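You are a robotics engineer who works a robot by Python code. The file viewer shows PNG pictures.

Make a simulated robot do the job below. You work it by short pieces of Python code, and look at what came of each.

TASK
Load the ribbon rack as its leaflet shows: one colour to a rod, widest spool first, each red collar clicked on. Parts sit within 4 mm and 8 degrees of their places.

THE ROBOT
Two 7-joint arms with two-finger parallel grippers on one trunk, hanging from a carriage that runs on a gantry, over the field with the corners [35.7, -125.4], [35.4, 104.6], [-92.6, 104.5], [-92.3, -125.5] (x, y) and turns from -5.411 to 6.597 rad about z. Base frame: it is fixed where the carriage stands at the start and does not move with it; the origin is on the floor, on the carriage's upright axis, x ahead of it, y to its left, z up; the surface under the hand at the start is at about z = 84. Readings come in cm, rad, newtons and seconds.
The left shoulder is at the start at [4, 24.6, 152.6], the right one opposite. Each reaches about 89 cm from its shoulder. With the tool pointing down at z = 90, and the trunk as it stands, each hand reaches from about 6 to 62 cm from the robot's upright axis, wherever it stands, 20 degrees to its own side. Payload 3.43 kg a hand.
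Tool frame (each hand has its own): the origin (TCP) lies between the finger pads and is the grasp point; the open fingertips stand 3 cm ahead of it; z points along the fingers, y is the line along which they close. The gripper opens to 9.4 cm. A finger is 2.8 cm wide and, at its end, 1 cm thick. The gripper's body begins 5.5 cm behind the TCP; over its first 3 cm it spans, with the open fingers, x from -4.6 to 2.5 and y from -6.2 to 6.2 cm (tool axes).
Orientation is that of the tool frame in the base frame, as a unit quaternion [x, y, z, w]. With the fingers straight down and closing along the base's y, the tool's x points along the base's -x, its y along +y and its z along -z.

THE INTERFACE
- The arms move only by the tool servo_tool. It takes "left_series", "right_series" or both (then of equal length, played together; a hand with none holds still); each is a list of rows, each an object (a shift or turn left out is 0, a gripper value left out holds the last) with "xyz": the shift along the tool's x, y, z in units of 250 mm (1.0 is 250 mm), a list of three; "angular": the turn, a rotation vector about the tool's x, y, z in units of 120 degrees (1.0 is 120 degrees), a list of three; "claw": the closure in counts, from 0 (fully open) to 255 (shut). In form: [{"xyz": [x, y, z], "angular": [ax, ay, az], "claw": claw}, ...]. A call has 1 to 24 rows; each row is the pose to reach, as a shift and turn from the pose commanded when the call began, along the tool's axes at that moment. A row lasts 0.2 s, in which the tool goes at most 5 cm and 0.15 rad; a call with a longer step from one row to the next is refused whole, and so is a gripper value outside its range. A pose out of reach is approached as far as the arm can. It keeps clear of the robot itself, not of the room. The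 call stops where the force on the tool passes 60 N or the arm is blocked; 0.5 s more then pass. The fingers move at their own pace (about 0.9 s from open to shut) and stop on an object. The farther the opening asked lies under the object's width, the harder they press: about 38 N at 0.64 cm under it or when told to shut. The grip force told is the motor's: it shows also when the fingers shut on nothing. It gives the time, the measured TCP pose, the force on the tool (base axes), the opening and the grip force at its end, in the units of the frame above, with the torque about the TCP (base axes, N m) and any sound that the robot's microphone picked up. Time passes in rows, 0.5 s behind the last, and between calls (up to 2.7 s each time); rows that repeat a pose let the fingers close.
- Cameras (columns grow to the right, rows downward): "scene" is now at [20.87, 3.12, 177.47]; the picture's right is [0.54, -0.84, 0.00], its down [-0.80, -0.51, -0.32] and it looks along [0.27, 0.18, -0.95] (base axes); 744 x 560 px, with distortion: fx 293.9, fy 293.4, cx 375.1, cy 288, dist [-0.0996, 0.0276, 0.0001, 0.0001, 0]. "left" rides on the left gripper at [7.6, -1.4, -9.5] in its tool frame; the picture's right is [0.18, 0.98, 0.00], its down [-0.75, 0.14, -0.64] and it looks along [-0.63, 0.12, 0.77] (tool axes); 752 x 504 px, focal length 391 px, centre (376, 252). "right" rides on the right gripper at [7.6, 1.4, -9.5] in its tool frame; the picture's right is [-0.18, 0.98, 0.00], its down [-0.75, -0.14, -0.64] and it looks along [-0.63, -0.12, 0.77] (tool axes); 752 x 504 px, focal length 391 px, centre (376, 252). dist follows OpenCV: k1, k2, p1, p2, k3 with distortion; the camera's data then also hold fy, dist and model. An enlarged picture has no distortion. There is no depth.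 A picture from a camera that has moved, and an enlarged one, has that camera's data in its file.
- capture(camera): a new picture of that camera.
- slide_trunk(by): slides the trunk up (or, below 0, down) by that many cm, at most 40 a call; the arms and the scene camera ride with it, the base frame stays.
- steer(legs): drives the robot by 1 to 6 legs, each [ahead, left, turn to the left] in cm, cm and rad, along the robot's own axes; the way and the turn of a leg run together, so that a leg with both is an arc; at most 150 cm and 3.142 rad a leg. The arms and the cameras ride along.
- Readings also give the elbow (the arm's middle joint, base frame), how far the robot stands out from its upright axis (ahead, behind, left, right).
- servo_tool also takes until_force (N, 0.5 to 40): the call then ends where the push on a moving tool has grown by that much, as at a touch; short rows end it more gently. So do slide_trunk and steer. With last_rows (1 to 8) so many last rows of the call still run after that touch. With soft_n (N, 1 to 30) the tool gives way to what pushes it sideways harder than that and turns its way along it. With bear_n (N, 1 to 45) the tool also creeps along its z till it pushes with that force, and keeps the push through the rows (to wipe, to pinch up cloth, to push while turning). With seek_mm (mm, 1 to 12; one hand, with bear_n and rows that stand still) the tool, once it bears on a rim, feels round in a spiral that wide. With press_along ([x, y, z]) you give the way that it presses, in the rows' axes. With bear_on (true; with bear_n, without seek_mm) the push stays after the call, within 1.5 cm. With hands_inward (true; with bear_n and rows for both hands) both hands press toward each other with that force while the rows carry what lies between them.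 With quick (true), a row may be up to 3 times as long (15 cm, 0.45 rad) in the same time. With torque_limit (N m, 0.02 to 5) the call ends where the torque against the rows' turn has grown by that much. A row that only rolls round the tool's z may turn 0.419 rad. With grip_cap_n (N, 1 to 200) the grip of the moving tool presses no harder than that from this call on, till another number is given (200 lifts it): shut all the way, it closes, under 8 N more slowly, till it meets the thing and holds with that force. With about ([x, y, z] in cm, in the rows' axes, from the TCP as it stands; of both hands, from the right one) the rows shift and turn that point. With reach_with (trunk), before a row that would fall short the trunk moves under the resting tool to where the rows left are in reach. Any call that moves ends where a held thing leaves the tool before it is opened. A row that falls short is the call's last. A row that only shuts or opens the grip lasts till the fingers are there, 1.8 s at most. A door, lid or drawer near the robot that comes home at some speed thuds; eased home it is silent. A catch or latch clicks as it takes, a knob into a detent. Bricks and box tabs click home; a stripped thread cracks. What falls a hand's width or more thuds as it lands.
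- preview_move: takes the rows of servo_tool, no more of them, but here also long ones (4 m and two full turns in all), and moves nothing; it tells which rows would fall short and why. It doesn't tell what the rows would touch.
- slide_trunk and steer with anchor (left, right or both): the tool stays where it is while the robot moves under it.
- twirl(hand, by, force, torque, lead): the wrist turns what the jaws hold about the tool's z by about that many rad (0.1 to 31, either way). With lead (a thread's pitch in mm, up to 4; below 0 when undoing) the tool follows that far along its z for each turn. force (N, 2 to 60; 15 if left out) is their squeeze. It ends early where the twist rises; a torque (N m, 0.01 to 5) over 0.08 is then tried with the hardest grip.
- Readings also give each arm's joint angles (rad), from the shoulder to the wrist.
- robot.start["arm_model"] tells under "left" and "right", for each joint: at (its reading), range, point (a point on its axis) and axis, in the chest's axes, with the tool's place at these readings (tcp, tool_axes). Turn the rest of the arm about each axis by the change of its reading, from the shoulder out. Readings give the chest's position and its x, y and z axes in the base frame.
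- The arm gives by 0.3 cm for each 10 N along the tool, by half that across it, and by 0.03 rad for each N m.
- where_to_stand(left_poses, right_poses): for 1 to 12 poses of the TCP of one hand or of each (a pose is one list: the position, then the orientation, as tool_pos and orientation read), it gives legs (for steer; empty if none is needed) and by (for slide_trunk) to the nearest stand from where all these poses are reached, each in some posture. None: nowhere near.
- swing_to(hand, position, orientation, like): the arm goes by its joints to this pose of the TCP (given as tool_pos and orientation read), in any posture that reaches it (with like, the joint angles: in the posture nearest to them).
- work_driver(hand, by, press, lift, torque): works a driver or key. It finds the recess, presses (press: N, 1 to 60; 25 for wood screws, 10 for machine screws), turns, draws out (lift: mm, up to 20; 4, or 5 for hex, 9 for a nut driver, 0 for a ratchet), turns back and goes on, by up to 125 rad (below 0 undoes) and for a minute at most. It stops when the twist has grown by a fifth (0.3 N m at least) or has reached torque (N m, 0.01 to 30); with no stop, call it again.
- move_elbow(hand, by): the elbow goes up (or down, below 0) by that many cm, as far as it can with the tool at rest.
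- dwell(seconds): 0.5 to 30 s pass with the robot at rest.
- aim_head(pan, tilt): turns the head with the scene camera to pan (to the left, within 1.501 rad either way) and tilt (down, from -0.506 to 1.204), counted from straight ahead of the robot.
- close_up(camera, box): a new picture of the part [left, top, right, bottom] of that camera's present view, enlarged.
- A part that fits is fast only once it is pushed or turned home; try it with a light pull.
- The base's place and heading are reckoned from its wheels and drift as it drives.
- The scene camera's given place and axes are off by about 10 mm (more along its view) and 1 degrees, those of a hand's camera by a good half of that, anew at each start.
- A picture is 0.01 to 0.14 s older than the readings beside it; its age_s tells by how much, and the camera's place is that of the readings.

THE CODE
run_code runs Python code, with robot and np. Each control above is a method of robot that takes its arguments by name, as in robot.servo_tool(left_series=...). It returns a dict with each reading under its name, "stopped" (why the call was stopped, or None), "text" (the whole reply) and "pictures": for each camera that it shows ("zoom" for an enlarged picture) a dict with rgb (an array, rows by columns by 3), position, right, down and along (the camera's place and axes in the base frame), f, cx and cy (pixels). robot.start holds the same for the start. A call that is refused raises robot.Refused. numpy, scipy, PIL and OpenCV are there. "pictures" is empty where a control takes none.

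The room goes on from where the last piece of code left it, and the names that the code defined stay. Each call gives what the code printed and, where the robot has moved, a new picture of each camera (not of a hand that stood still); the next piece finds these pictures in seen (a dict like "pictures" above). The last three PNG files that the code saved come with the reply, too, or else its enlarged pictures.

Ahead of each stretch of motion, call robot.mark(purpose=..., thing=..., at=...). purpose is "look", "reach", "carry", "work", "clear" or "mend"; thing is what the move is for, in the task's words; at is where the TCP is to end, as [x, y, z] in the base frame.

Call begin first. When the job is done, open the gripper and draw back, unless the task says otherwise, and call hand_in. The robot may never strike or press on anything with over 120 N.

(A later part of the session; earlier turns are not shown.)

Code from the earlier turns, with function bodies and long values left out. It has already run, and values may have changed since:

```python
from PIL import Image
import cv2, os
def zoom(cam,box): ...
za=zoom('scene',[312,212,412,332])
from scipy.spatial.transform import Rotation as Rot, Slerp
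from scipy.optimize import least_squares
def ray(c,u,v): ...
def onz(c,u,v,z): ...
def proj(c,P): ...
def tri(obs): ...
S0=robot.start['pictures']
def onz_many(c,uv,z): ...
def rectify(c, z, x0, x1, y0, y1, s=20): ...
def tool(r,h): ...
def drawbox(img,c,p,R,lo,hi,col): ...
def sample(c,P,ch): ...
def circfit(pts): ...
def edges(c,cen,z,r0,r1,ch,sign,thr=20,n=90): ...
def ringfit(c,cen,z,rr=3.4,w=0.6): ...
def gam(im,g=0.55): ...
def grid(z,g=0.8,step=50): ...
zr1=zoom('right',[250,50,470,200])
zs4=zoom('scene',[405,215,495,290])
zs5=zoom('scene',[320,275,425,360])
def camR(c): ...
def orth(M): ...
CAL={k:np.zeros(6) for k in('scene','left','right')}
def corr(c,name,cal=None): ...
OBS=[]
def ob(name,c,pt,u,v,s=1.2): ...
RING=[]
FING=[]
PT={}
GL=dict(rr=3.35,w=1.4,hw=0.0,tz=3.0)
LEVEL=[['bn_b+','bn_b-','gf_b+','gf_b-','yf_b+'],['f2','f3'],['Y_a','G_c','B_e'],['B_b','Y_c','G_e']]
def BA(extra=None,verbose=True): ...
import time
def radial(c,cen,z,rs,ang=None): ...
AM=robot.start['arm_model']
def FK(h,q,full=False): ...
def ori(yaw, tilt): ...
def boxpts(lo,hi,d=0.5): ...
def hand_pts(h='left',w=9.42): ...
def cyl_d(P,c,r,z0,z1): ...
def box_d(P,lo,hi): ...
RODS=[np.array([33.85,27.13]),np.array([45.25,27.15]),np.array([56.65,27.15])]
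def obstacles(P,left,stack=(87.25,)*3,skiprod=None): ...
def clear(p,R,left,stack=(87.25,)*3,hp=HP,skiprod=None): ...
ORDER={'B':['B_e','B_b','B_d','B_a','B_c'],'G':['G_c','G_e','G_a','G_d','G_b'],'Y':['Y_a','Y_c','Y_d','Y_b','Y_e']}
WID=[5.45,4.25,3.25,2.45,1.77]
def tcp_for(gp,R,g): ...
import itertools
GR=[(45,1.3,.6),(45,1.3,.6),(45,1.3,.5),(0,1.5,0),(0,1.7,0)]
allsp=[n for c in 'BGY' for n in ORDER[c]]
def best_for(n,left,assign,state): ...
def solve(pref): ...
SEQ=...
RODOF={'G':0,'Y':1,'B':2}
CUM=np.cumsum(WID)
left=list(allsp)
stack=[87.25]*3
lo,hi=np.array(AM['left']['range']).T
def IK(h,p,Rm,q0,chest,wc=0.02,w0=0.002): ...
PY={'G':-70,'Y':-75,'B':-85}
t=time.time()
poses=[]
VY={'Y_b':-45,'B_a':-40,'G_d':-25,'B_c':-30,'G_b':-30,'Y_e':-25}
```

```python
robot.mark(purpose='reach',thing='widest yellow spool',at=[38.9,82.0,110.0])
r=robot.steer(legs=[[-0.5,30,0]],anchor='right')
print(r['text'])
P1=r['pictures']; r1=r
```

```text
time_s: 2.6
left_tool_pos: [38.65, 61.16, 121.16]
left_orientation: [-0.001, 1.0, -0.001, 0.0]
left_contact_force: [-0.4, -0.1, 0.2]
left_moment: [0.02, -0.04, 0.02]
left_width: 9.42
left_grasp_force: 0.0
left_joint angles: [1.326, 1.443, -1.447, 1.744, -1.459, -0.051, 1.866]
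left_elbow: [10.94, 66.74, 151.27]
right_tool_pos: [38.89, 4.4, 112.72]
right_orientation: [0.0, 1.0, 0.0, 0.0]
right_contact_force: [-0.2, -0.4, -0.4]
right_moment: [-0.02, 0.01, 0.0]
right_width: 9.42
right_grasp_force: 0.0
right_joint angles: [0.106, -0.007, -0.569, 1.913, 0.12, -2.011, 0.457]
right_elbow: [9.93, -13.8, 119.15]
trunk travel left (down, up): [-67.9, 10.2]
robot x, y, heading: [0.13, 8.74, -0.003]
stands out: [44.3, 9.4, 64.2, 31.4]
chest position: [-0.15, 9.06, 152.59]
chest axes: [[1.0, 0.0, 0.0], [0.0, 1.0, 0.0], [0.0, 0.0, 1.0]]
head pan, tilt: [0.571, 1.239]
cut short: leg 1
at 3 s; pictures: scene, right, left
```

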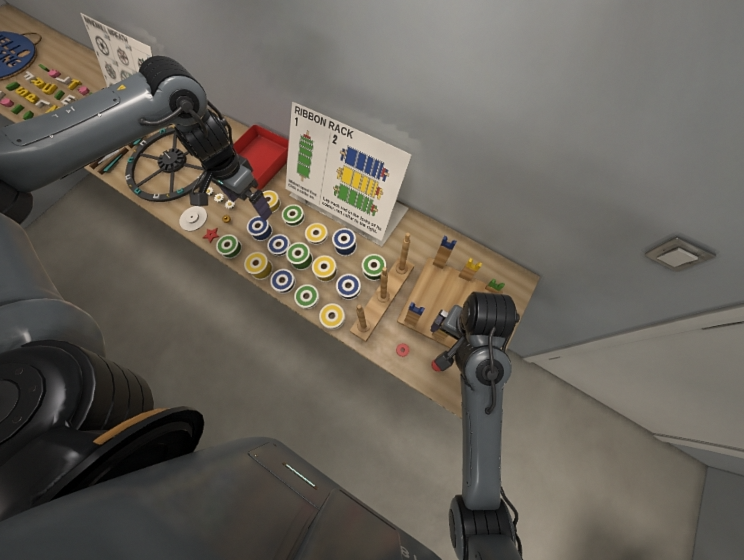

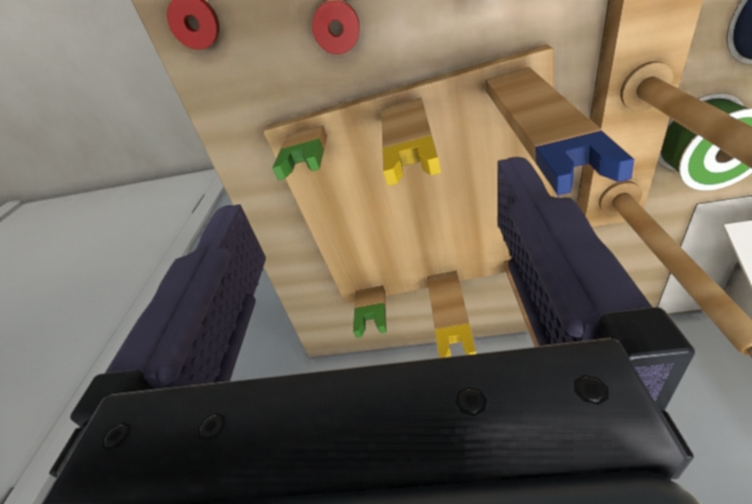

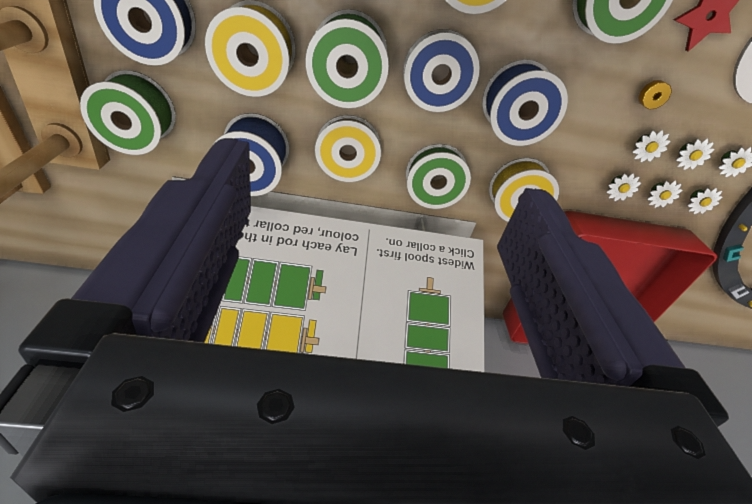

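```python
def selfmotion(h,q,sign,n=60):
    lo,hi=np.array(AM[h]['range']).T; q=np.array(q,float); P0,T0=FK(h,q); prev=None; out=[]
    for k in range(n):
        P,T,pts,ax=FK(h,q,True)
        J=np.vstack([np.cross(ax,P-pts).T/30,ax.T]); nv=np.linalg.svd(J)[2][-1]
        if prev is None: nv*=sign*np.sign((FK(h,q+.01*nv,True)[2][3]-pts[3])[2])
        elif nv@prev<0: nv=-nv
        prev=nv; e=np.r_[(P0-P)/30,Rot.from_matrix(T0@T.T).as_rotvec()]
        q=q+.1*nv+np.linalg.pinv(J)@e
        out.append((q.copy(),pts[3].copy(),np.minimum(q-lo,hi-q).min()))
    return out
for q_,e_,m_ in selfmotion('right',r1['right_joint angles'],1)[::4]: print(q_,e_,round(m_,2))
rng=np.random.default_rng(0)
lo_r,hi_r=np.array(AM['right']['range']).T
for nm,p in (('wait',[38.9,4.4,112.7]),('c1',[33.7,13.1,88]),('c3',[34,-6,88]),('rod0',[33.85,27.1,111]),('rod2',[56.6,27.1,111])):
    for yaw in (0,45):
        sols=[]
        for k in range(6):
            q,e=IK('right',p,ori(yaw,0).as_matrix(),rng.uniform(lo_r,hi_r)*.5+(lo_r+hi_r)/4,np.array([-1,30,141.]))
            if e<.01 and not any(np.abs(q-s).max()<.2 for s in sols): sols.append(q)
        print(nm,yaw,sols)
```

```text
[ 0.12  0.02 -0.6   1.91  0.2  -2.01  0.42] [ 10.2  -22.69 -33.4 ] -0.01
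[ 0.21  0.11 -0.75  1.9   0.51 -2.03  0.27] [ 12.6  -25.49 -32.91] -0.03
[ 0.32  0.18 -0.91  1.87  0.82 -2.08  0.12] [ 15.64 -27.79 -31.82] -0.07
[ 0.46  0.24 -1.09  1.83  1.11 -2.15 -0.01] [ 19.14 -29.58 -30.06] -0.14
[ 0.61  0.28 -1.29  1.79  1.38 -2.25 -0.11] [ 22.95 -30.83 -27.57] -0.24
[ 0.79  0.29 -1.5   1.74  1.62 -2.38 -0.17] [ 26.81 -31.43 -24.31] -0.37
[ 0.97  0.28 -1.73  1.69  1.84 -2.53 -0.19] [ 30.41 -31.2  -20.42] -0.52
[ 1.14  0.23 -1.97  1.65  2.04 -2.69 -0.17] [ 33.47 -29.94 -16.15] -0.68
[ 1.3   0.14 -2.21  1.6   2.24 -2.86 -0.12] [ 35.77 -27.55 -11.83] -0.85
[ 1.43  0.01 -2.43  1.56  2.43 -3.02 -0.03] [ 37.11 -24.06  -7.84] -1.01
[ 1.53 -0.14 -2.65  1.51  2.64 -3.16  0.11] [ 37.35 -19.71  -4.61] -1.18
[ 1.6  -0.3  -2.85  1.48  2.86 -3.26  0.28] [ 36.52 -14.92  -2.43] -1.39
[ 1.63 -0.47 -3.06  1.47  3.08 -3.3   0.46] [ 34.76 -10.14  -1.36] -1.62
[ 1.63 -0.64 -3.27  1.47  3.3  -3.29  0.66] [32.25 -5.71 -1.34] -1.84
[ 1.58 -0.8  -3.5   1.49  3.51 -3.22  0.83] [29.23 -1.91 -2.29] -2.05
wait 0 [array([ 1.95,  0.89, -2.11,  2.15, -1.24,  0.07,  2.78]), array([-0.94,  2.4 ,  0.69,  2.17, -0.98,  0.15,  2.84])]
wait 45 [array([ 1.97,  0.88, -2.13,  2.15, -1.23,  0.08,  2.  ])]
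c1 0 [array([ 0.98,  0.66, -1.69,  1.78, -1.17, -0.55,  2.61]), array([-0.18,  0.12, -0.4 ,  1.86,  0.51, -1.66, -0.09])]
c1 45 [array([ 1.08,  0.64, -1.83,  1.79, -1.1 , -0.5 ,  1.87]), array([-0.22,  0.06, -0.25,  1.88,  0.05, -1.65, -0.57]), array([-0.18,  0.12, -0.4 ,  1.86,  0.5 , -1.66, -0.87])]
c3 0 [array([ 0.79,  1.11, -1.45,  1.76, -1.03, -0.42,  2.09]), array([ 0.64,  1.09, -1.24,  1.75, -1.09, -0.47,  2.04]), array([-0.17,  0.02,  0.17,  1.82,  0.58, -1.67, -0.74])]
c3 45 [array([ 0.75,  1.1 , -1.39,  1.76, -1.05, -0.44,  1.29]), array([-0.17,  0.02,  0.18,  1.82,  0.54, -1.66, -1.5 ]), array([ 1.54, -0.22,  2.52,  1.81,  0.64, -0.22,  2.44]), array([-0.18, -0.05,  0.32,  1.84,  0.08, -1.65, -1.19])]
rod0 0 []
rod0 45 [array([ 1.88,  0.2 , -2.  ,  2.08, -1.11,  0.09,  2.62])]
rod2 0 [array([ 1.73,  0.03, -2.01,  1.1 , -1.24,  0.33,  2.66])]
rod2 45 [array([ 1.76,  0.02, -2.08,  1.13, -1.19,  0.38,  1.92])]
at 3 s; pictures: none, as the robot has not moved
```

```python
chest=np.array(r1['chest position']);q0=np.array(r1['right_joint angles'])
for p,yaw in (([37,-19,123.5],50),([37,-19,123.5],70),([36,-22,121],60)):
    q1,e=IK('right',p,ori(yaw,0).as_matrix(),[1.5,1,-1.8,2,-1.1,0,1.5],chest)
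    print(p,yaw,q1,e)
    for s in np.linspace(0,1,7):
        P,T,pts,ax=FK('right',q0+(q1-q0)*s,True); print('   ',P+chest,T[:,2],'elbow',pts[3]+chest)
```

```text
[37, -19, 123.5] 50 [ 1.96  1.   -2.14  2.24 -1.26  0.02  1.88] 0.0002122027993453211
    [ 38.88   4.36 112.6 ] [-0. -0. -1.] elbow [ 10.05 -13.63 119.19]
    [ 48.46   9.77 122.37] [ 0.58  0.05 -0.81] elbow [ 19.43 -18.68 122.5 ]
    [ 50.    15.35 128.65] [ 0.78  0.31 -0.55] elbow [ 26.79 -23.84 128.86]
    [ 47.86  15.67 127.93] [ 0.68  0.51 -0.54] elbow [ 31.07 -28.97 137.19]
    [ 45.89   7.9  123.83] [ 0.5   0.46 -0.73] elbow [ 31.72 -33.94 146.01]
    [ 43.17  -5.63 121.79] [ 0.29  0.23 -0.93] elbow [ 28.91 -38.55 153.71]
    [ 37.  -19.  123.5] [-0.  0. -1.] elbow [ 23.53 -42.6  158.9 ]
[37, -19, 123.5] 70 [ 1.96  1.   -2.14  2.24 -1.26  0.02  1.53] 0.00020033691031719954
    [ 38.88   4.36 112.6 ] [-0. -0. -1.] elbow [ 10.05 -13.63 119.19]
    [ 48.46   9.79 122.38] [ 0.58  0.05 -0.81] elbow [ 19.44 -18.68 122.51]
    [ 49.98  15.38 128.66] [ 0.78  0.31 -0.55] elbow [ 26.81 -23.83 128.87]
    [ 47.84  15.7  127.93] [ 0.68  0.51 -0.53] elbow [ 31.09 -28.96 137.21]
    [ 45.88   7.92 123.83] [ 0.5   0.47 -0.73] elbow [ 31.74 -33.93 146.04]
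    [ 43.17  -5.62 121.79] [ 0.29  0.23 -0.93] elbow [ 28.92 -38.54 153.75]
    [ 37.  -19.  123.5] [-0.  0. -1.] elbow [ 23.53 -42.58 158.94]
[36, -22, 121] 60 [ 1.86  1.11 -2.1   2.22 -1.28 -0.06  1.59] 0.0002208585232727924
    [ 38.88   4.36 112.6 ] [-0. -0. -1.] elbow [ 10.05 -13.63 119.19]
    [ 48.19   8.5  121.12] [ 0.56  0.02 -0.83] elbow [ 18.91 -19.33 122.31]
    [ 50.39  12.72 126.33] [ 0.77  0.24 -0.59] elbow [ 25.79 -25.09 128.39]
    [ 49.07  11.9  125.37] [ 0.7   0.42 -0.57] elbow [ 29.61 -30.73 136.33]
    [ 47.11   3.6  121.61] [ 0.53  0.38 -0.75] elbow [ 29.84 -36.04 144.65]
    [ 43.43  -9.66 119.72] [ 0.31  0.18 -0.93] elbow [ 26.66 -40.79 151.7 ]
    [ 36. -22. 121.] [-0.  0. -1.] elbow [ 21.04 -44.72 156.08]
at 3 s; pictures: none, as the robot has not moved
```

```python
LOG=[]
def grab(cam,boxes):
    return [zoom(cam,b) for b in boxes]
V1=dict(left=[P1['left']]+grab('left',[[0,0,376,252],[300,0,676,252]]),r=r1)
robot.mark(purpose='mend',thing='right arm posture, ready for the red collars',at=[36,-21,123])
q1,e=IK('right',[36,-21,123],ori(60,0).as_matrix(),[1.86,1.11,-2.1,2.22,-1.28,-.06,1.59],chest)
r=robot.swing_to(hand='right',position=[36,-21,123],orientation=list(ori(60,0).as_quat()),like=list(q1))
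print(r['text'])
assert r['stopped'] is None
robot.mark(purpose='reach',thing='widest yellow spool',at=[38,82.0,110.0])
r=robot.steer(legs=[[-0.8,21,0]])
print(r['text']); r2=r
V2=dict(left=[r['pictures']['left']] if 'left' in r['pictures'] else [],r=r)
```

```text
Traceback (most recent call last):
  File "code19", line 4, in <module>
    V1=dict(left=[P1['left']]+grab('left',[[0,0,376,252],[300,0,676,252]]),r=r1)
                  ~~^^^^^^^^
KeyError: 'left'
at 3 s; pictures: none, as the robot has not moved
```

```python
print(list(P1),list(seen))
V1=dict(left=[seen['left']]+grab('left',[[0,0,376,252],[300,0,676,252]]),r=r1)
robot.mark(purpose='mend',thing='right arm posture, ready for the red collars',at=[36,-21,123])
q1,e=IK('right',[36,-21,123],ori(60,0).as_matrix(),[1.86,1.11,-2.1,2.22,-1.28,-.06,1.59],chest)
r=robot.swing_to(hand='right',position=[36,-21,123],orientation=[float(x) for x in ori(60,0).as_quat()],like=[float(x) for x in q1])
print(r['text'])
assert r['stopped'] is None
robot.mark(purpose='reach',thing='widest yellow spool',at=[38,82.0,110.0])
r=robot.steer(legs=[[-0.8,21,0]])
print(r['text']); r2=r
```

```text
[] ['scene', 'right', 'left']
time_s: 7.0
left_tool_pos: [38.65, 61.18, 121.16]
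left_orientation: [-0.001, 1.0, -0.001, 0.0]
left_contact_force: [-0.3, -0.3, 0.0]
left_moment: [-0.03, -0.02, -0.01]
left_width: 9.42
left_grasp_force: 0.0
left_joint angles: [1.323, 1.443, -1.45, 1.742, -1.452, -0.052, 1.866]
left_elbow: [10.91, 66.97, 151.57]
right_tool_pos: [35.97, -21.09, 122.98]
right_orientation: [-0.5, 0.866, -0.001, 0.0]
right_contact_force: [-0.9, -0.4, 0.0]
right_moment: [-0.03, 0.03, 0.02]
right_width: 9.42
right_grasp_force: 0.1
right_joint angles: [1.918, 1.082, -2.107, 2.25, -1.295, -0.016, 1.642]
right_elbow: [21.36, -44.32, 157.34]
trunk travel left (down, up): [-67.9, 10.2]
robot x, y, heading: [0.13, 8.75, -0.003]
stands out: [43.9, 9.4, 64.1, 60.9]
chest position: [-0.12, 9.05, 152.84]
chest axes: [[1.0, 0.0001, 0.0], [-0.0001, 1.0, 0.0], [0.0, 0.0, 1.0]]
head pan, tilt: [0.571, 1.239]
time_s: 8.9
left_tool_pos: [37.96, 81.53, 121.12]
left_orientation: [-0.001, 1.0, -0.001, 0.0]
left_contact_force: [0.0, 0.7, -0.1]
left_moment: [0.0, -0.03, 0.0]
left_width: 9.42
left_grasp_force: 0.1
left_joint angles: [1.323, 1.443, -1.45, 1.742, -1.452, -0.052, 1.866]
left_elbow: [10.35, 87.21, 151.21]
right_tool_pos: [35.25, -0.61, 122.88]
right_orientation: [-0.502, 0.865, -0.001, -0.001]
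right_contact_force: [0.3, -0.9, -0.1]
right_moment: [0.01, -0.01, 0.01]
right_width: 9.42
right_grasp_force: 0.0
right_joint angles: [1.918, 1.08, -2.105, 2.248, -1.297, -0.014, 1.642]
right_elbow: [20.56, -23.68, 157.42]
trunk travel left (down, up): [-68.1, 10.0]
robot x, y, heading: [-1.31, 29.25, -0.002]
stands out: [43.9, 9.4, 64.2, 60.9]
chest position: [-1.02, 29.51, 152.78]
chest axes: [[1.0, 0.0001, 0.0], [-0.0001, 1.0, 0.0001], [0.0, -0.0001, 1.0]]
head pan, tilt: [0.571, 1.239]
at 9 s; pictures: scene, right, left, 053_zoom.png, 054_zoom.png
```

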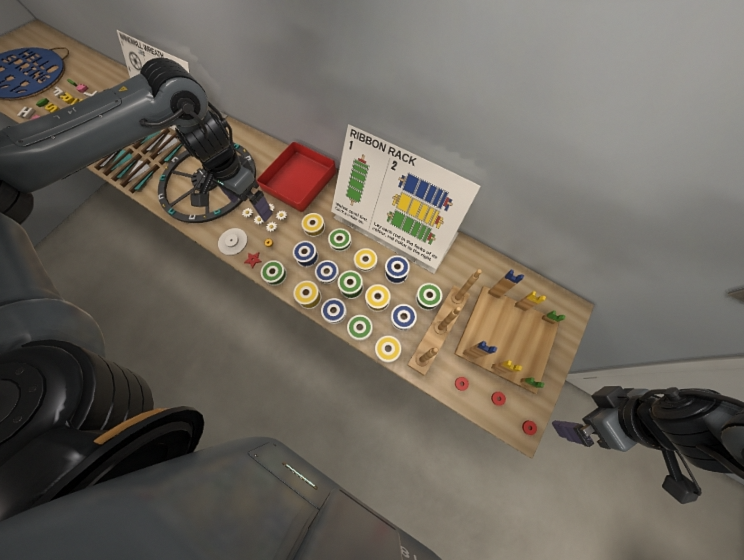

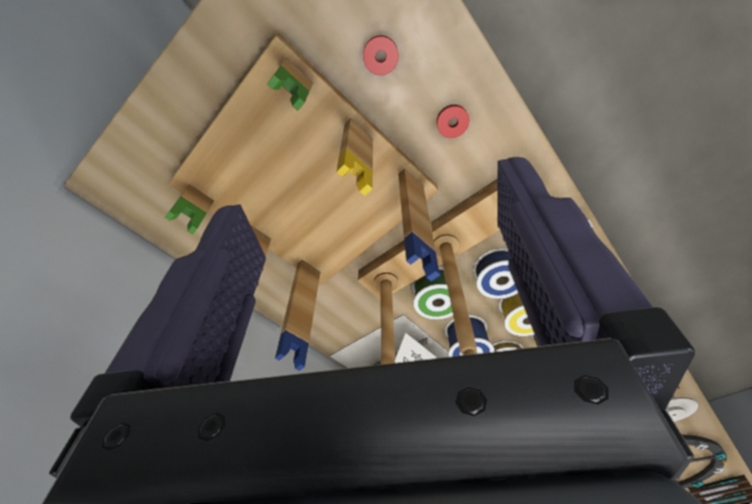

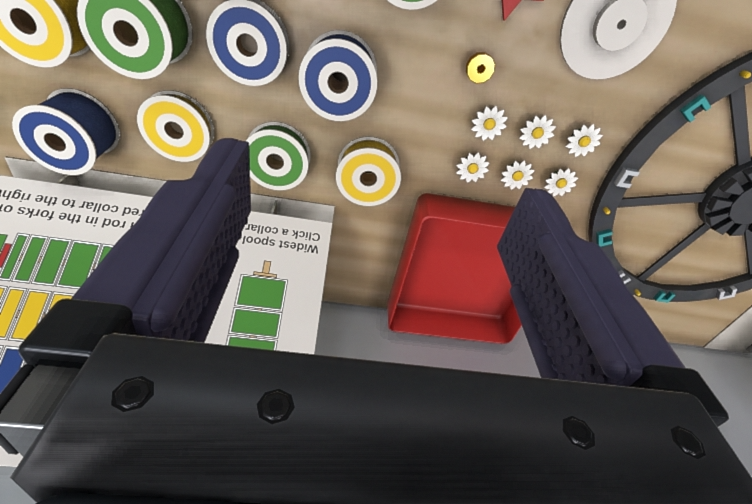

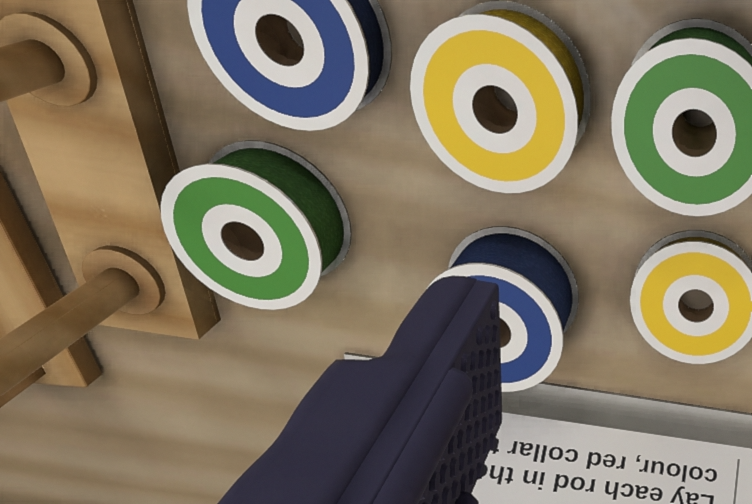

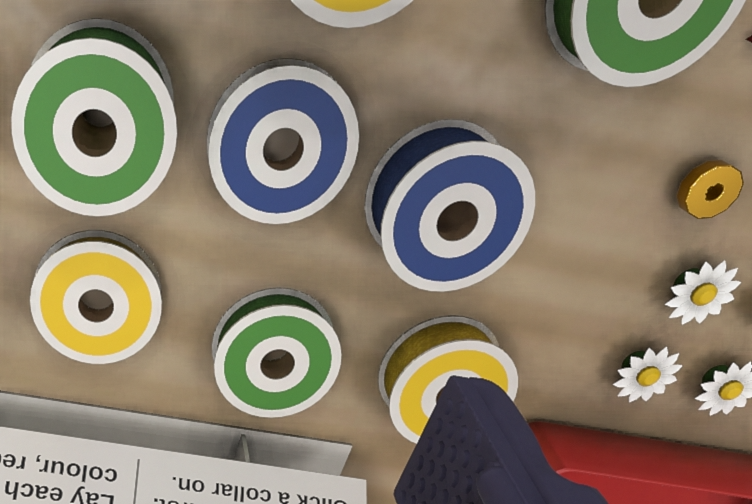

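```python
VIEWS={}   # id -> dict(cam, stand, R, o)
def view(vid,camname,c,stand=2):
    if vid not in VIEWS: VIEWS[vid]=dict(cam=camname,stand=stand,R=orth(camR(c)),o=np.array(c['position'],float),n=np.zeros(6))
    return vid
def nxy(c,uv):
    uv=np.atleast_2d(np.array(uv,float))
    if 'dist' in c and c['dist'] is not None:
        K=np.array([[c['f'],0,c['cx']],[0,c.get('fy',c['f']),c['cy']],[0,0,1]])
        return cv2.undistortPoints(uv[:,None,:],K,np.array(c['dist']))[:,0]
    return (uv-[c['cx'],c['cy']])/c['f']
PO=[];RO=[];FO=[];TO=[]
def addpt(vid,c,pt,u,v,s=1.5): PO.append((vid,pt,nxy(c,[u,v])[0],s/c['f']))
def addring(vid,c,pt,uv,key='rr',s=0.04):
    for xy in nxy(c,uv): RO.append((vid,pt,xy,key,s))
for cn,c,pt,u,v,s in OBS: addpt(view(cn+'0',cn,c,0),c,pt,u,v,s)
for cn,c,n,uv in RING: addring(view(cn+'0',cn,c,0),c,n,uv)
for h,c,p,R,sx,sy,hy,u,v in FING:
    Rc=orth(camR(c)); FO.append((h,R.inv().as_matrix()@Rc,R.inv().apply(c['position']-p),sx,sy,hy,nxy(c,[u,v])[0],3/c['f']))
STAND={0:np.zeros(3),1:np.zeros(3),2:np.zeros(3)}; REF=2
GL.update(rc=1.98,rf=2.0,rs=0.95,rt=0.65)
def vpose(V,cal,st,n):
    R=V['R'];o=V['o']+R@cal[:3]+n[:3]
    R=Rot.from_rotvec(n[3:]).as_matrix()@R@Rot.from_rotvec(cal[3:]).as_matrix()
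    c,s=np.cos(st[2]),np.sin(st[2]);Z=np.array([[c,-s,0],[s,c,0],[0,0,1]])
    return Z@R,Z@o+[st[0],st[1],0]
def vc(vid,c):
    V=VIEWS[vid];R,o=vpose(V,CAL[V['cam']],STAND[V['stand']],V['n'])
    d=dict(c);d['position']=o;d['right'],d['down'],d['along']=R.T;return d
EXTRA=[]
def BA(verbose=True):
    names=list(PT);ni={n:i for i,n in enumerate(names)};cams=list(CAL);vs=list(VIEWS);vi={v:i for i,v in enumerate(vs)};gk=list(GL);gi={k:i for i,k in enumerate(gk)};sk=list(STAND)
    blocks=[np.array([CAL[k] for k in cams]),np.array([GL[k] for k in gk],float),np.array([STAND[k] for k in sk]),np.array([VIEWS[v]['n'] for v in vs]),np.array([PT[n] for n in names])]
    x0=np.concatenate([b.ravel() for b in blocks]);cuts=np.cumsum([b.size for b in blocks])[:-1]
    un=lambda x:[a.reshape(b.shape) for a,b in zip(np.split(x,cuts),blocks)]
    VR=np.array([VIEWS[v]['R'] for v in vs]);Vo=np.array([VIEWS[v]['o'] for v in vs]);Vc=np.array([cams.index(VIEWS[v]['cam']) for v in vs]);Vs=np.array([sk.index(VIEWS[v]['stand']) for v in vs])
    pv=np.array([vi[o[0]] for o in PO]);pp=np.array([ni[o[1]] for o in PO]);pxy=np.array([o[2] for o in PO]);ps=np.array([o[3] for o in PO])
    rv=np.array([vi[o[0]] for o in RO]);rp=np.array([ni[o[1]] for o in RO]);rd=np.array([np.r_[o[2],1] for o in RO]);rk=np.array([gi[o[3]] for o in RO]);rs_=np.array([o[4] for o in RO])
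    if TO: tv=np.array([vi[o[0]] for o in TO]);ta=np.array([ni[o[1]] for o in TO]);tb=np.array([ni[o[2]] for o in TO]);td=np.array([np.r_[o[3],1] for o in TO]);tk=np.array([gi[o[4]] for o in TO]);tsg=np.array([o[5] for o in TO]);ts=np.array([o[6] for o in TO])
    fc=np.array([cams.index(o[0]) for o in FO]);fR=np.array([o[1] for o in FO]);fo=np.array([o[2] for o in FO]);fs=np.array([o[3:6] for o in FO]);fxy=np.array([o[6] for o in FO]);fsg=np.array([o[7] for o in FO])
    csig=np.array([np.r_[[.7]*3,[.012]*3] if k=='scene' else np.r_[[.4]*3,[.007]*3] for k in cams])
    ssig=np.array([[1e-3,1e-3,1e-5] if k==REF else [.7,.7,.01] for k in sk]);P0=blocks[4].copy();G0=blocks[1].copy()
    def res(x,parts=False):
        C,G,S,N,P=un(x);CR=Rot.from_rotvec(C[:,3:]).as_matrix()
        Z=Rot.from_rotvec(S[:,2:]*[0,0,1]).as_matrix()[Vs]
        R=Z@Rot.from_rotvec(N[:,3:]).as_matrix()@VR@CR[Vc]
        o=np.einsum('nij,nj->ni',Z,Vo+np.einsum('nij,nj->ni',VR,C[Vc,:3])+N[:,:3])+S[Vs]*[1,1,0]
        X=np.einsum('nji,nj->ni',R[pv],P[pp]-o[pv]);a=((X[:,:2]/X[:,2:]-pxy)/ps[:,None]).ravel()
        d=np.einsum('nij,nj->ni',R[rv],rd);q=o[rv]+d*((P[rp,2]-o[rv,2])/d[:,2])[:,None]
        b=(np.linalg.norm(q[:,:2]-P[rp,:2],axis=1)-G[rk])/rs_
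        t=np.zeros(1)
        if TO:
            d=np.einsum('nij,nj->ni',R[tv],td);n=np.cross(d,P[tb]-P[ta]);n/=np.linalg.norm(n,axis=1)[:,None]
            t=(((o[tv]-P[ta])*n).sum(1)-tsg*G[tk])/ts
        Q=np.c_[fs[:,0]*G[gi['w']],fs[:,1]*(fs[:,2]+G[gi['hw']]),np.full(len(fs),G[gi['tz']])]
        X=np.einsum('nji,nj->ni',fR@CR[fc],Q-fo-np.einsum('nij,nj->ni',fR,C[fc,:3]));f=((X[:,:2]/X[:,2:]-fxy)/fsg[:,None]).ravel()
        pr=[(C/csig).ravel(),(S/ssig).ravel(),(N/[.05,.05,.05,.0012,.0012,.0012]).ravel(),((P-P0)/20).ravel(),(G-G0)/2,[(G[gi['w']]-1.4)/.05,G[gi['hw']]/.05,(G[gi['tz']]-3)/.05]]
        for L in LEVEL:
            z=P[[ni[n] for n in L],2];pr.append((z-z.mean())/0.03)
        for e in EXTRA: pr.append(np.atleast_1d(e(lambda n:P[ni[n]])))
        out=[a,b,t,f,np.concatenate(pr)]
        return out if parts else np.concatenate(out)
    x=x0.copy()
    for it in range(6):
        r0=res(x);w=1/np.sqrt(1+(r0/2.5)**2) if it else np.ones(len(r0))
        J=np.empty((len(r0),len(x)))
        for j in range(len(x)):
            xx=x.copy();xx[j]+=1e-6;J[:,j]=(res(xx)-r0)/1e-6
        J*=w[:,None];H=J.T@J;dx=-np.linalg.solve(H,J.T@(r0*w));x+=dx
        if it and np.abs(dx).max()<3e-3: break
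    C,G,S,N,P=un(x);sd=un(np.sqrt(np.diag(np.linalg.inv(H))))
    CAL.update(zip(cams,C));GL.update(zip(gk,G));STAND.update(zip(sk,S));PT.update(zip(names,P))
    for v,n in zip(vs,N): VIEWS[v]['n']=n
    global SD;SD=dict(zip(names,sd[4]))
    if verbose:
        pa=res(x,True)
        print('rms',[round(float(np.sqrt((t**2).mean())),2) for t in pa],{k:round(float(v),3) for k,v in GL.items()})
        for i,k in enumerate(cams): print(k,CAL[k][:3],np.degrees(CAL[k][3:]),'sd',sd[0][i][:3],np.degrees(sd[0][i][3:]))
        print('stands',{k:v*[1,1,57.3] for k,v in STAND.items()})
        bad=[(PO[i][0],PO[i][1],round(float(e),1)) for i,e in enumerate(np.linalg.norm(pa[0].reshape(-1,2),axis=1)) if e>3]
        if bad: print('bad',bad)
def zoom_at(cam,vid,base,P,half):
    c=vc(vid,base);u,v=proj(c,P)[0];H,W=base['rgb'].shape[:2]
    if not(0<u<W and 0<v<H) or (np.array(P)-c['position'])@c['along']<1: return None
    hp=max(half*c['f']/((np.array(P)-c['position'])@c['along']),H/12)
    return zoom(cam,[max(u-hp,0),max(v-hp,0),min(u+hp,W),min(v+hp,H)])
def measure_spools(cam,vid,base,names,w=0.55,minpts=40,zs=None):
    out=[]
    for n in names:
        zz=zoom_at(cam,vid,base,PT[n],5) if zs is None else zs
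        if zz is None: continue
        c=vc(vid,zz); f=ringfit(c,PT[n],PT[n][2],GL['rr'],w)
        if f is None or f[1]<minpts or abs(f[0][2]-GL['rr'])>.1 or np.linalg.norm(f[0][:2]-PT[n][:2])>1.2: continue
        e=f[2][::6];addring(vid,zz,n,proj(c,np.c_[e,np.full(len(e),PT[n][2])]))
        out.append('%s(%.2f,%.2f,r%.2f,%d)'%(n,*(f[0][:2]-PT[n][:2]),f[0][2],f[1]))
    print(vid,' '.join(out))
B2=dict(seen)
for k in B2: view(k+'2',k,B2[k])
view('left1','left',V1['left'][0],1)
measure_spools('left','left1',None,['G_e','B_d','Y_c','Y_e'],zs=V1['left'][1])
measure_spools('left','left1',None,['G_c','B_c','B_b','G_d','Y_d','G_a'],zs=V1['left'][2])
measure_spools('scene','scene2',B2['scene'],allsp)
measure_spools('left','left2',B2['left'],allsp)
measure_spools('right','right2',B2['right'],['G_e','B_d','Y_c'])
t=time.time();BA();print(time.time()-t)
za2=zoom('scene',[400,260,500,380]);zb2=zoom('scene',[445,335,555,440]);zc2=zoom('scene',[480,255,580,335])
zr4=zoom('right',[330,200,540,370]);zr5=zoom('right',[250,20,490,200]);zr6=zoom('right',[150,170,450,380])
Image.fromarray(np.hstack([grid(za2),grid(zb2)])).save('a.png')
Image.fromarray(np.hstack([grid(zr4),grid(zr5)])).save('b.png')
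Image.fromarray(np.hstack([grid(zc2)[:504],grid(zr6)])).save('c.png')
```

```text
left1 G_e(-0.25,-0.00,r3.35,90) B_d(-0.22,-0.01,r3.35,58) Y_c(-0.21,-0.03,r3.35,90) Y_e(-0.26,-0.08,r3.34,77)
left1 G_c(-0.20,-0.05,r3.35,90) B_c(-0.21,-0.10,r3.35,90) B_b(-0.20,-0.14,r3.34,90) G_d(-0.26,-0.13,r3.34,90) Y_d(-0.25,-0.20,r3.35,61) G_a(-0.15,-0.13,r3.35,42)
scene2 B_e(-0.01,0.13,r3.36,90) B_b(-0.01,0.13,r3.36,90) B_d(-0.01,0.11,r3.36,90) B_a(-0.01,0.08,r3.37,90) B_c(-0.03,0.13,r3.36,90) G_c(-0.02,0.12,r3.37,90) G_e(-0.01,0.13,r3.37,90) G_a(-0.02,0.14,r3.37,90) G_d(-0.04,0.13,r3.37,90) G_b(-0.01,0.13,r3.37,90) Y_a(-0.02,0.14,r3.37,90) Y_c(-0.01,0.13,r3.37,90) Y_d(-0.03,0.11,r3.37,90) Y_b(-0.02,0.17,r3.36,90) Y_e(-0.03,0.12,r3.37,90)
left2 B_e(-0.15,0.06,r3.37,90) B_b(-0.14,0.01,r3.36,90) B_c(-0.15,0.03,r3.36,90) G_c(-0.14,0.06,r3.37,68) G_d(-0.16,0.03,r3.37,76) Y_c(-0.13,0.05,r3.38,44) Y_d(-0.16,-0.02,r3.37,90) Y_e(-0.15,0.04,r3.37,90)
right2 G_e(-0.08,0.09,r3.38,62) B_d(-0.15,0.03,r3.37,58) Y_c(-0.19,0.13,r3.38,46)
rms [0.54, 0.19, 0.0, 0.6, 0.37] {'rr': 3.374, 'w': 1.37, 'hw': 0.002, 'tz': 2.986, 'rc': 1.98, 'rf': 2.0, 'rs': 0.95, 'rt': 0.65}
scene [-0.92  0.42  1.3 ] [ 0.48 -0.6   0.39] sd [0.12 0.14 0.15] [0.1  0.08 0.09]
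left [-0.47 -0.45  0.63] [-0.07 -0.04  0.3 ] sd [0.02 0.04 0.12] [0.1  0.08 0.07]
right [ 0.2  -0.5  -0.43] [ 0.64 -0.14  0.05] sd [0.03 0.05 0.13] [0.11 0.1  0.09]
stands {0: array([ 0.04, -0.06,  0.07]), 1: array([ 0.09, -0.01,  0.07]), 2: array([-0.,  0., -0.])}
0.6517534255981445
at 9 s; pictures: a.png, b.png, c.png
```

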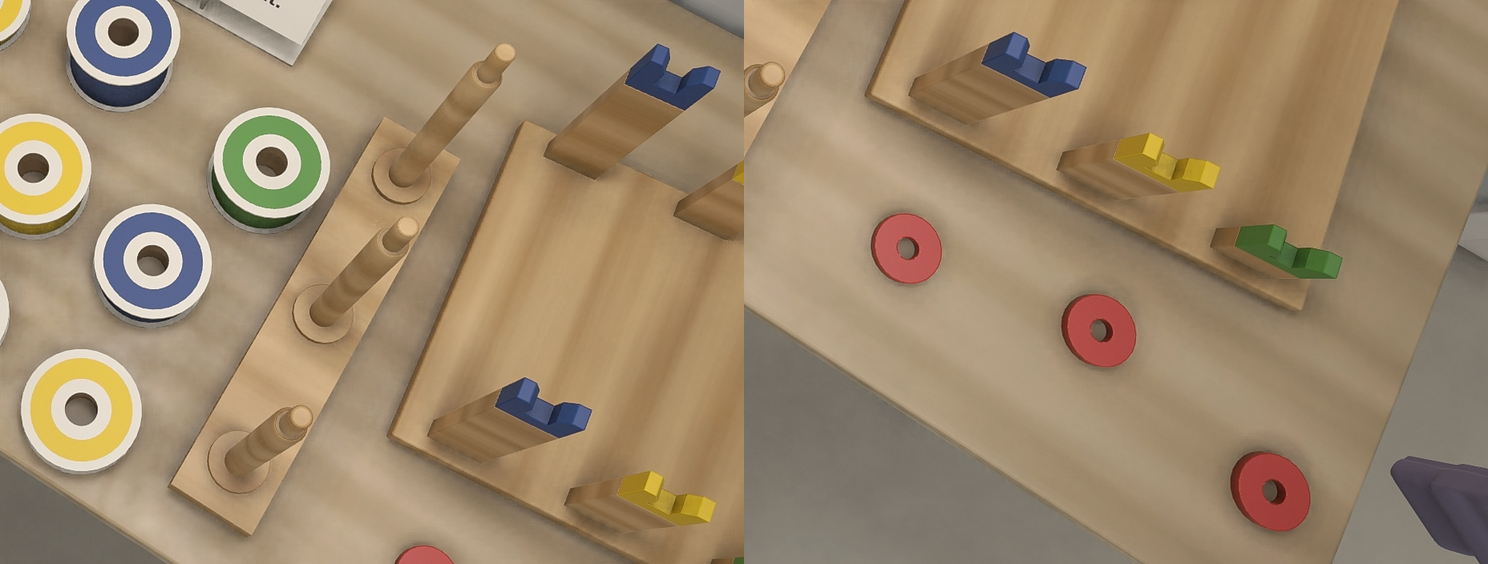

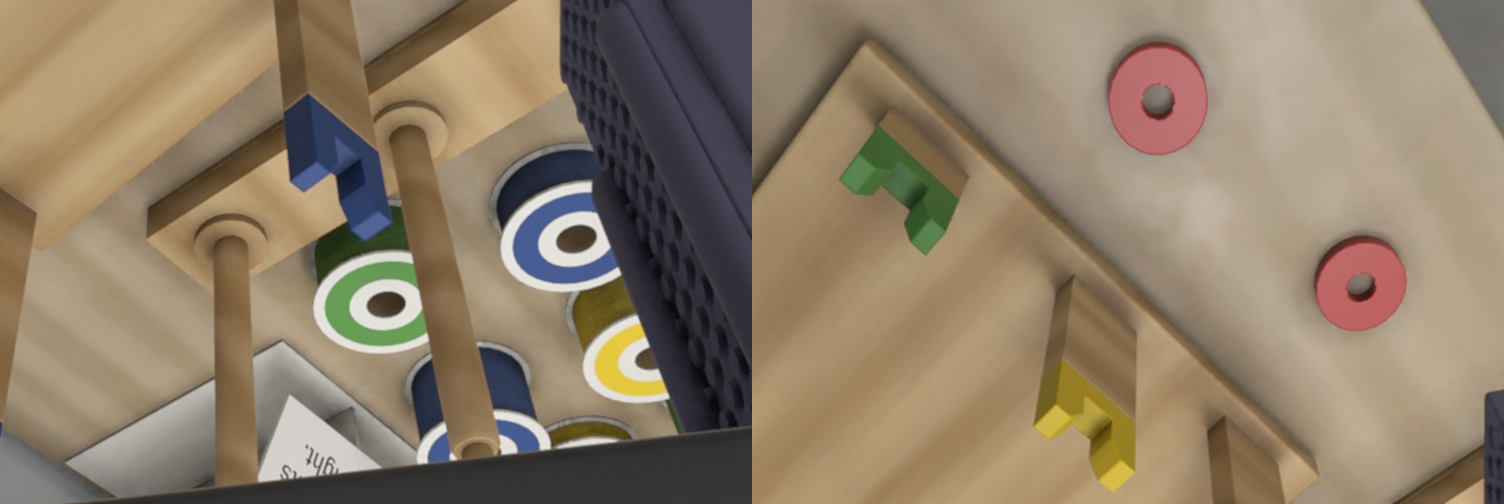

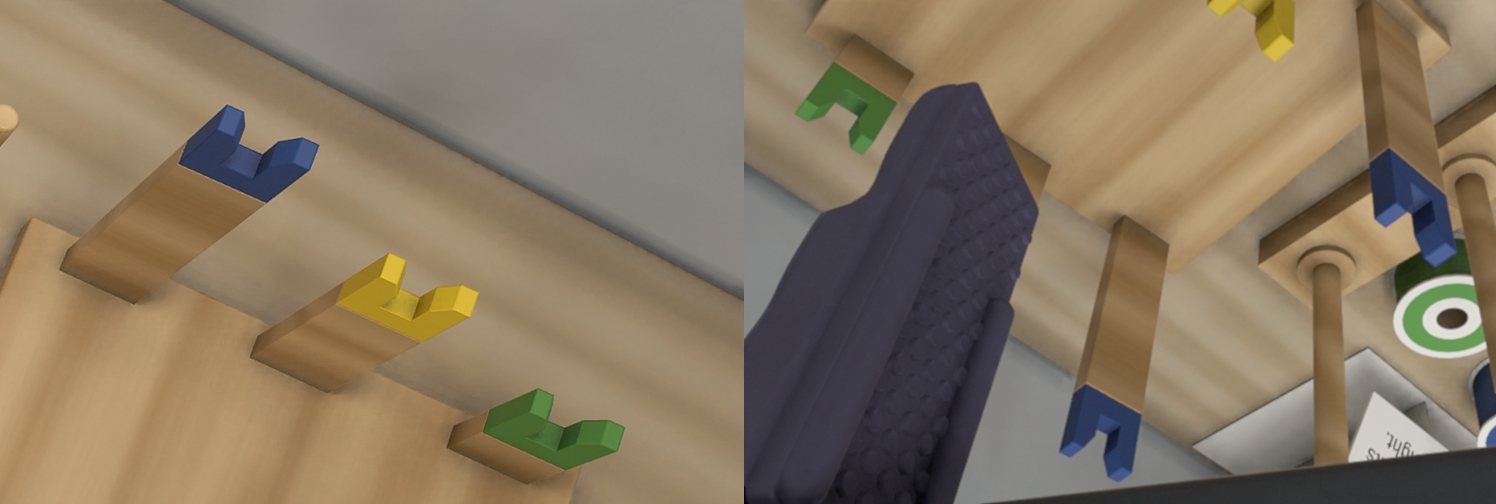

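```python
def addmany(vid,c,d,s=1.5):
    for k,(u,v) in d.items(): addpt(vid,c,k,u,v,s)
def initpts():
    for pt in set(o[1] for o in PO):
        if pt in PT: continue
        A=np.zeros((3,3));b=np.zeros(3)
        for vid,p,xy,s in PO:
            if p!=pt: continue
            V=VIEWS[vid];R,o=vpose(V,CAL[V['cam']],STAND[V['stand']],V['n']);d=R@np.r_[xy,1];d/=np.linalg.norm(d);M=np.eye(3)-np.outer(d,d);A+=M;b+=M@o
        PT[pt]=np.linalg.solve(A,b)
addmany('scene2',za2,dict(tip1=(300,415),tip2=(407,227),tip3=(505,53),f1=(239,461),f2=(324,313),f3=(402,173)),1.2)
addmany('scene0',za,dict(tip1=(216,356),tip2=(336,188),f1=(267,467)),1.2)
addmany('scene2',zb2,{'bn_t+':(273,43),'bn_t-':(334,74),'yn_t+':(410,143),'yn_t-':(468,175),'gn_t+':(533,234),'gn_t-':(590,265),'c1':(163,248),'c2':(357,330),'c3':(530,491)})
addmany('scene2',zc2,{'bf_t+':(231,120),'bf_t-':(307,154),'yf_t+':(393,266),'yf_t-':(467,300),'gf_t+':(542,401),'gf_t-':(614,434)},2)
addmany('right0',zr1,{'gn_t-':(90,417),'gn_t+':(204,384),'yn_t-':(463,430),'yn_t+':(609,392)},2)
addmany('right2',zr5,{'gn_t-':(106,180),'gn_t+':(170,240),'yn_t-':(300,421),'yn_t+':(360,473),'c2':(406,101),'c1':(609,286)},2)
addmany('right2',zr4,{'bn_t-':(309,173),'bn_t+':(371,221),'f2':(409,135),'f3':(231,244)},2)
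addmany('right2',zr6,{'gf_t-':(62,113),'gf_t+':(116,146),'bf_t-':(327,449),'bf_t+':(376,473)},2)
addmany('scene0',zs4,{'bf_t+':(122,64),'bf_t-':(195,96),'yf_t+':(320,232),'yf_t-':(390,263)},2)
addmany('scene0',zs5,{'c1':(407,395)});addmany('right0',S0['right'],{'c3':(188,24)},1.5)
addmany('right2',B2['right'],{'tab':(64,185)},1.5)
initpts()
LEVEL[:]=[['bn_b+','bn_b-','gf_b+','gf_b-','yf_b+'],['f1','f2','f3'],['tip1','tip2','tip3'],['c1','c2','c3']]+[[ORDER[c][l] for c in 'BGY'] for l in range(5)]+[[c+e+'_t'+s for e in 'nf' for s in '+-'] for c in 'byg']
BA()
for n in sorted(PT):
    if '_b+' not in n and '_b-' not in n and '_c+' not in n and '_c-' not in n: print(n,PT[n],SD[n])
robot.mark(purpose='reach',thing='widest yellow spool',at=[38,81.5,110.0])
r=robot.slide_trunk(by=-11.5);print(r['text'])
```

```text
rms [0.73, 0.2, 0.0, 0.67, 0.33] {'rr': 3.375, 'w': 1.37, 'hw': 0.005, 'tz': 2.986, 'rc': 1.98, 'rf': 2.0, 'rs': 0.95, 'rt': 0.65}
scene [-0.95  0.49  1.26] [ 0.48 -0.59  0.44] sd [0.1  0.11 0.15] [0.08 0.07 0.08]
left [-0.47 -0.45  0.63] [-0.05 -0.07  0.33] sd [0.02 0.04 0.12] [0.08 0.07 0.06]
right [ 0.19 -0.48 -0.44] [ 0.72 -0.13  0.11] sd [0.03 0.04 0.12] [0.09 0.09 0.08]
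stands {0: array([-0.02, -0.08,  0.05]), 1: array([ 0.04, -0.03,  0.06]), 2: array([-0.,  0., -0.])}
B_a [32.19 58.5  86.4 ] [0.08 0.06 0.12]
B_b [43.37 78.19 88.2 ] [0.09 0.06 0.12]
B_c [42.17 68.51 85.7 ] [0.09 0.06 0.12]
B_d [42.21 38.54 87.2 ] [0.08 0.06 0.12]
B_e [54.72 48.58 89.41] [0.08 0.06 0.12]
G_a [31.97 83.46 87.21] [0.09 0.07 0.12]
G_b [32.21 48.51 85.72] [0.08 0.06 0.12]
G_c [42.18 58.52 89.4 ] [0.08 0.05 0.12]
G_d [54.45 71.68 86.41] [0.09 0.06 0.12]
G_e [52.32 35.14 88.21] [0.08 0.06 0.12]
Y_a [31.82 68.39 89.39] [0.08 0.06 0.12]
Y_b [31.2  37.44 86.39] [0.08 0.06 0.12]
Y_c [43.18 48.77 88.19] [0.08 0.05 0.12]
Y_d [54.27 83.17 87.21] [0.1  0.07 0.12]
Y_e [52.9  59.87 85.71] [0.09 0.06 0.12]
bf_t+ [ 64.5   18.94 103.5 ] [0.11 0.09 0.13]
bf_t- [ 64.77  15.85 103.5 ] [0.11 0.09 0.13]
bn_t+ [ 42.66  17.06 103.49] [0.08 0.08 0.12]
bn_t- [ 42.93  13.96 103.5 ] [0.08 0.07 0.13]
c1 [34.21 13.1  84.59] [0.1  0.08 0.19]
c2 [36.19  1.49 84.6 ] [0.1  0.08 0.19]
c3 [ 33.64 -10.3   84.59] [0.12 0.13 0.19]
f1 [33.72 27.03 87.05] [0.1  0.08 0.14]
f2 [45.17 27.02 87.06] [0.09 0.07 0.13]
f3 [56.62 27.05 87.05] [0.1  0.08 0.13]
gf_t+ [66.18  0.04 92.64] [0.13 0.09 0.15]
gf_t- [66.4  -2.99 92.64] [0.13 0.09 0.15]
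gn_t+ [44.33 -1.89 92.63] [0.1  0.08 0.15]
gn_t- [44.56 -4.93 92.65] [0.1  0.09 0.15]
tab [ 81.27 -14.66  83.6 ] [0.38 0.18 0.38]
tip1 [ 33.83  27.07 108.9 ] [0.09 0.08 0.14]
tip2 [ 45.23  27.09 108.9 ] [0.1  0.08 0.14]
tip3 [ 56.69  27.04 108.91] [0.1  0.08 0.13]
yf_t+ [65.39  9.48 97.98] [0.12 0.09 0.15]
yf_t- [65.63  6.4  97.98] [0.13 0.1  0.15]
yn_t+ [43.52  7.53 97.97] [0.09 0.07 0.15]
yn_t- [43.75  4.49 97.99] [0.1  0.07 0.15]
time_s: 10.9
left_tool_pos: [37.96, 81.63, 109.72]
left_orientation: [-0.001, 1.0, -0.001, 0.0]
left_contact_force: [-0.1, -0.1, -0.7]
left_moment: [0.03, -0.01, 0.0]
left_width: 9.42
left_grasp_force: 0.1
left_joint angles: [1.354, 1.443, -1.478, 1.745, -1.454, -0.049, 1.869]
left_elbow: [10.14, 87.39, 139.82]
right_tool_pos: [35.25, -0.52, 111.7]
right_orientation: [-0.502, 0.865, -0.001, 0.0]
right_contact_force: [-0.1, -0.5, 0.1]
right_moment: [0.01, 0.0, 0.02]
right_width: 9.42
right_grasp_force: 0.0
right_joint angles: [1.923, 1.082, -2.105, 2.25, -1.299, -0.01, 1.644]
right_elbow: [20.94, -23.79, 145.88]
trunk travel left (down, up): [-56.6, 21.5]
robot x, y, heading: [-0.9, 29.59, -0.002]
stands out: [43.9, 9.4, 64.2, 60.9]
chest position: [-0.97, 29.4, 141.24]
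chest axes: [[1.0, 0.0001, 0.0002], [-0.0001, 1.0, 0.0001], [-0.0002, -0.0001, 1.0]]
head pan, tilt: [0.571, 1.239]
at 11 s; pictures: scene, right, left
```

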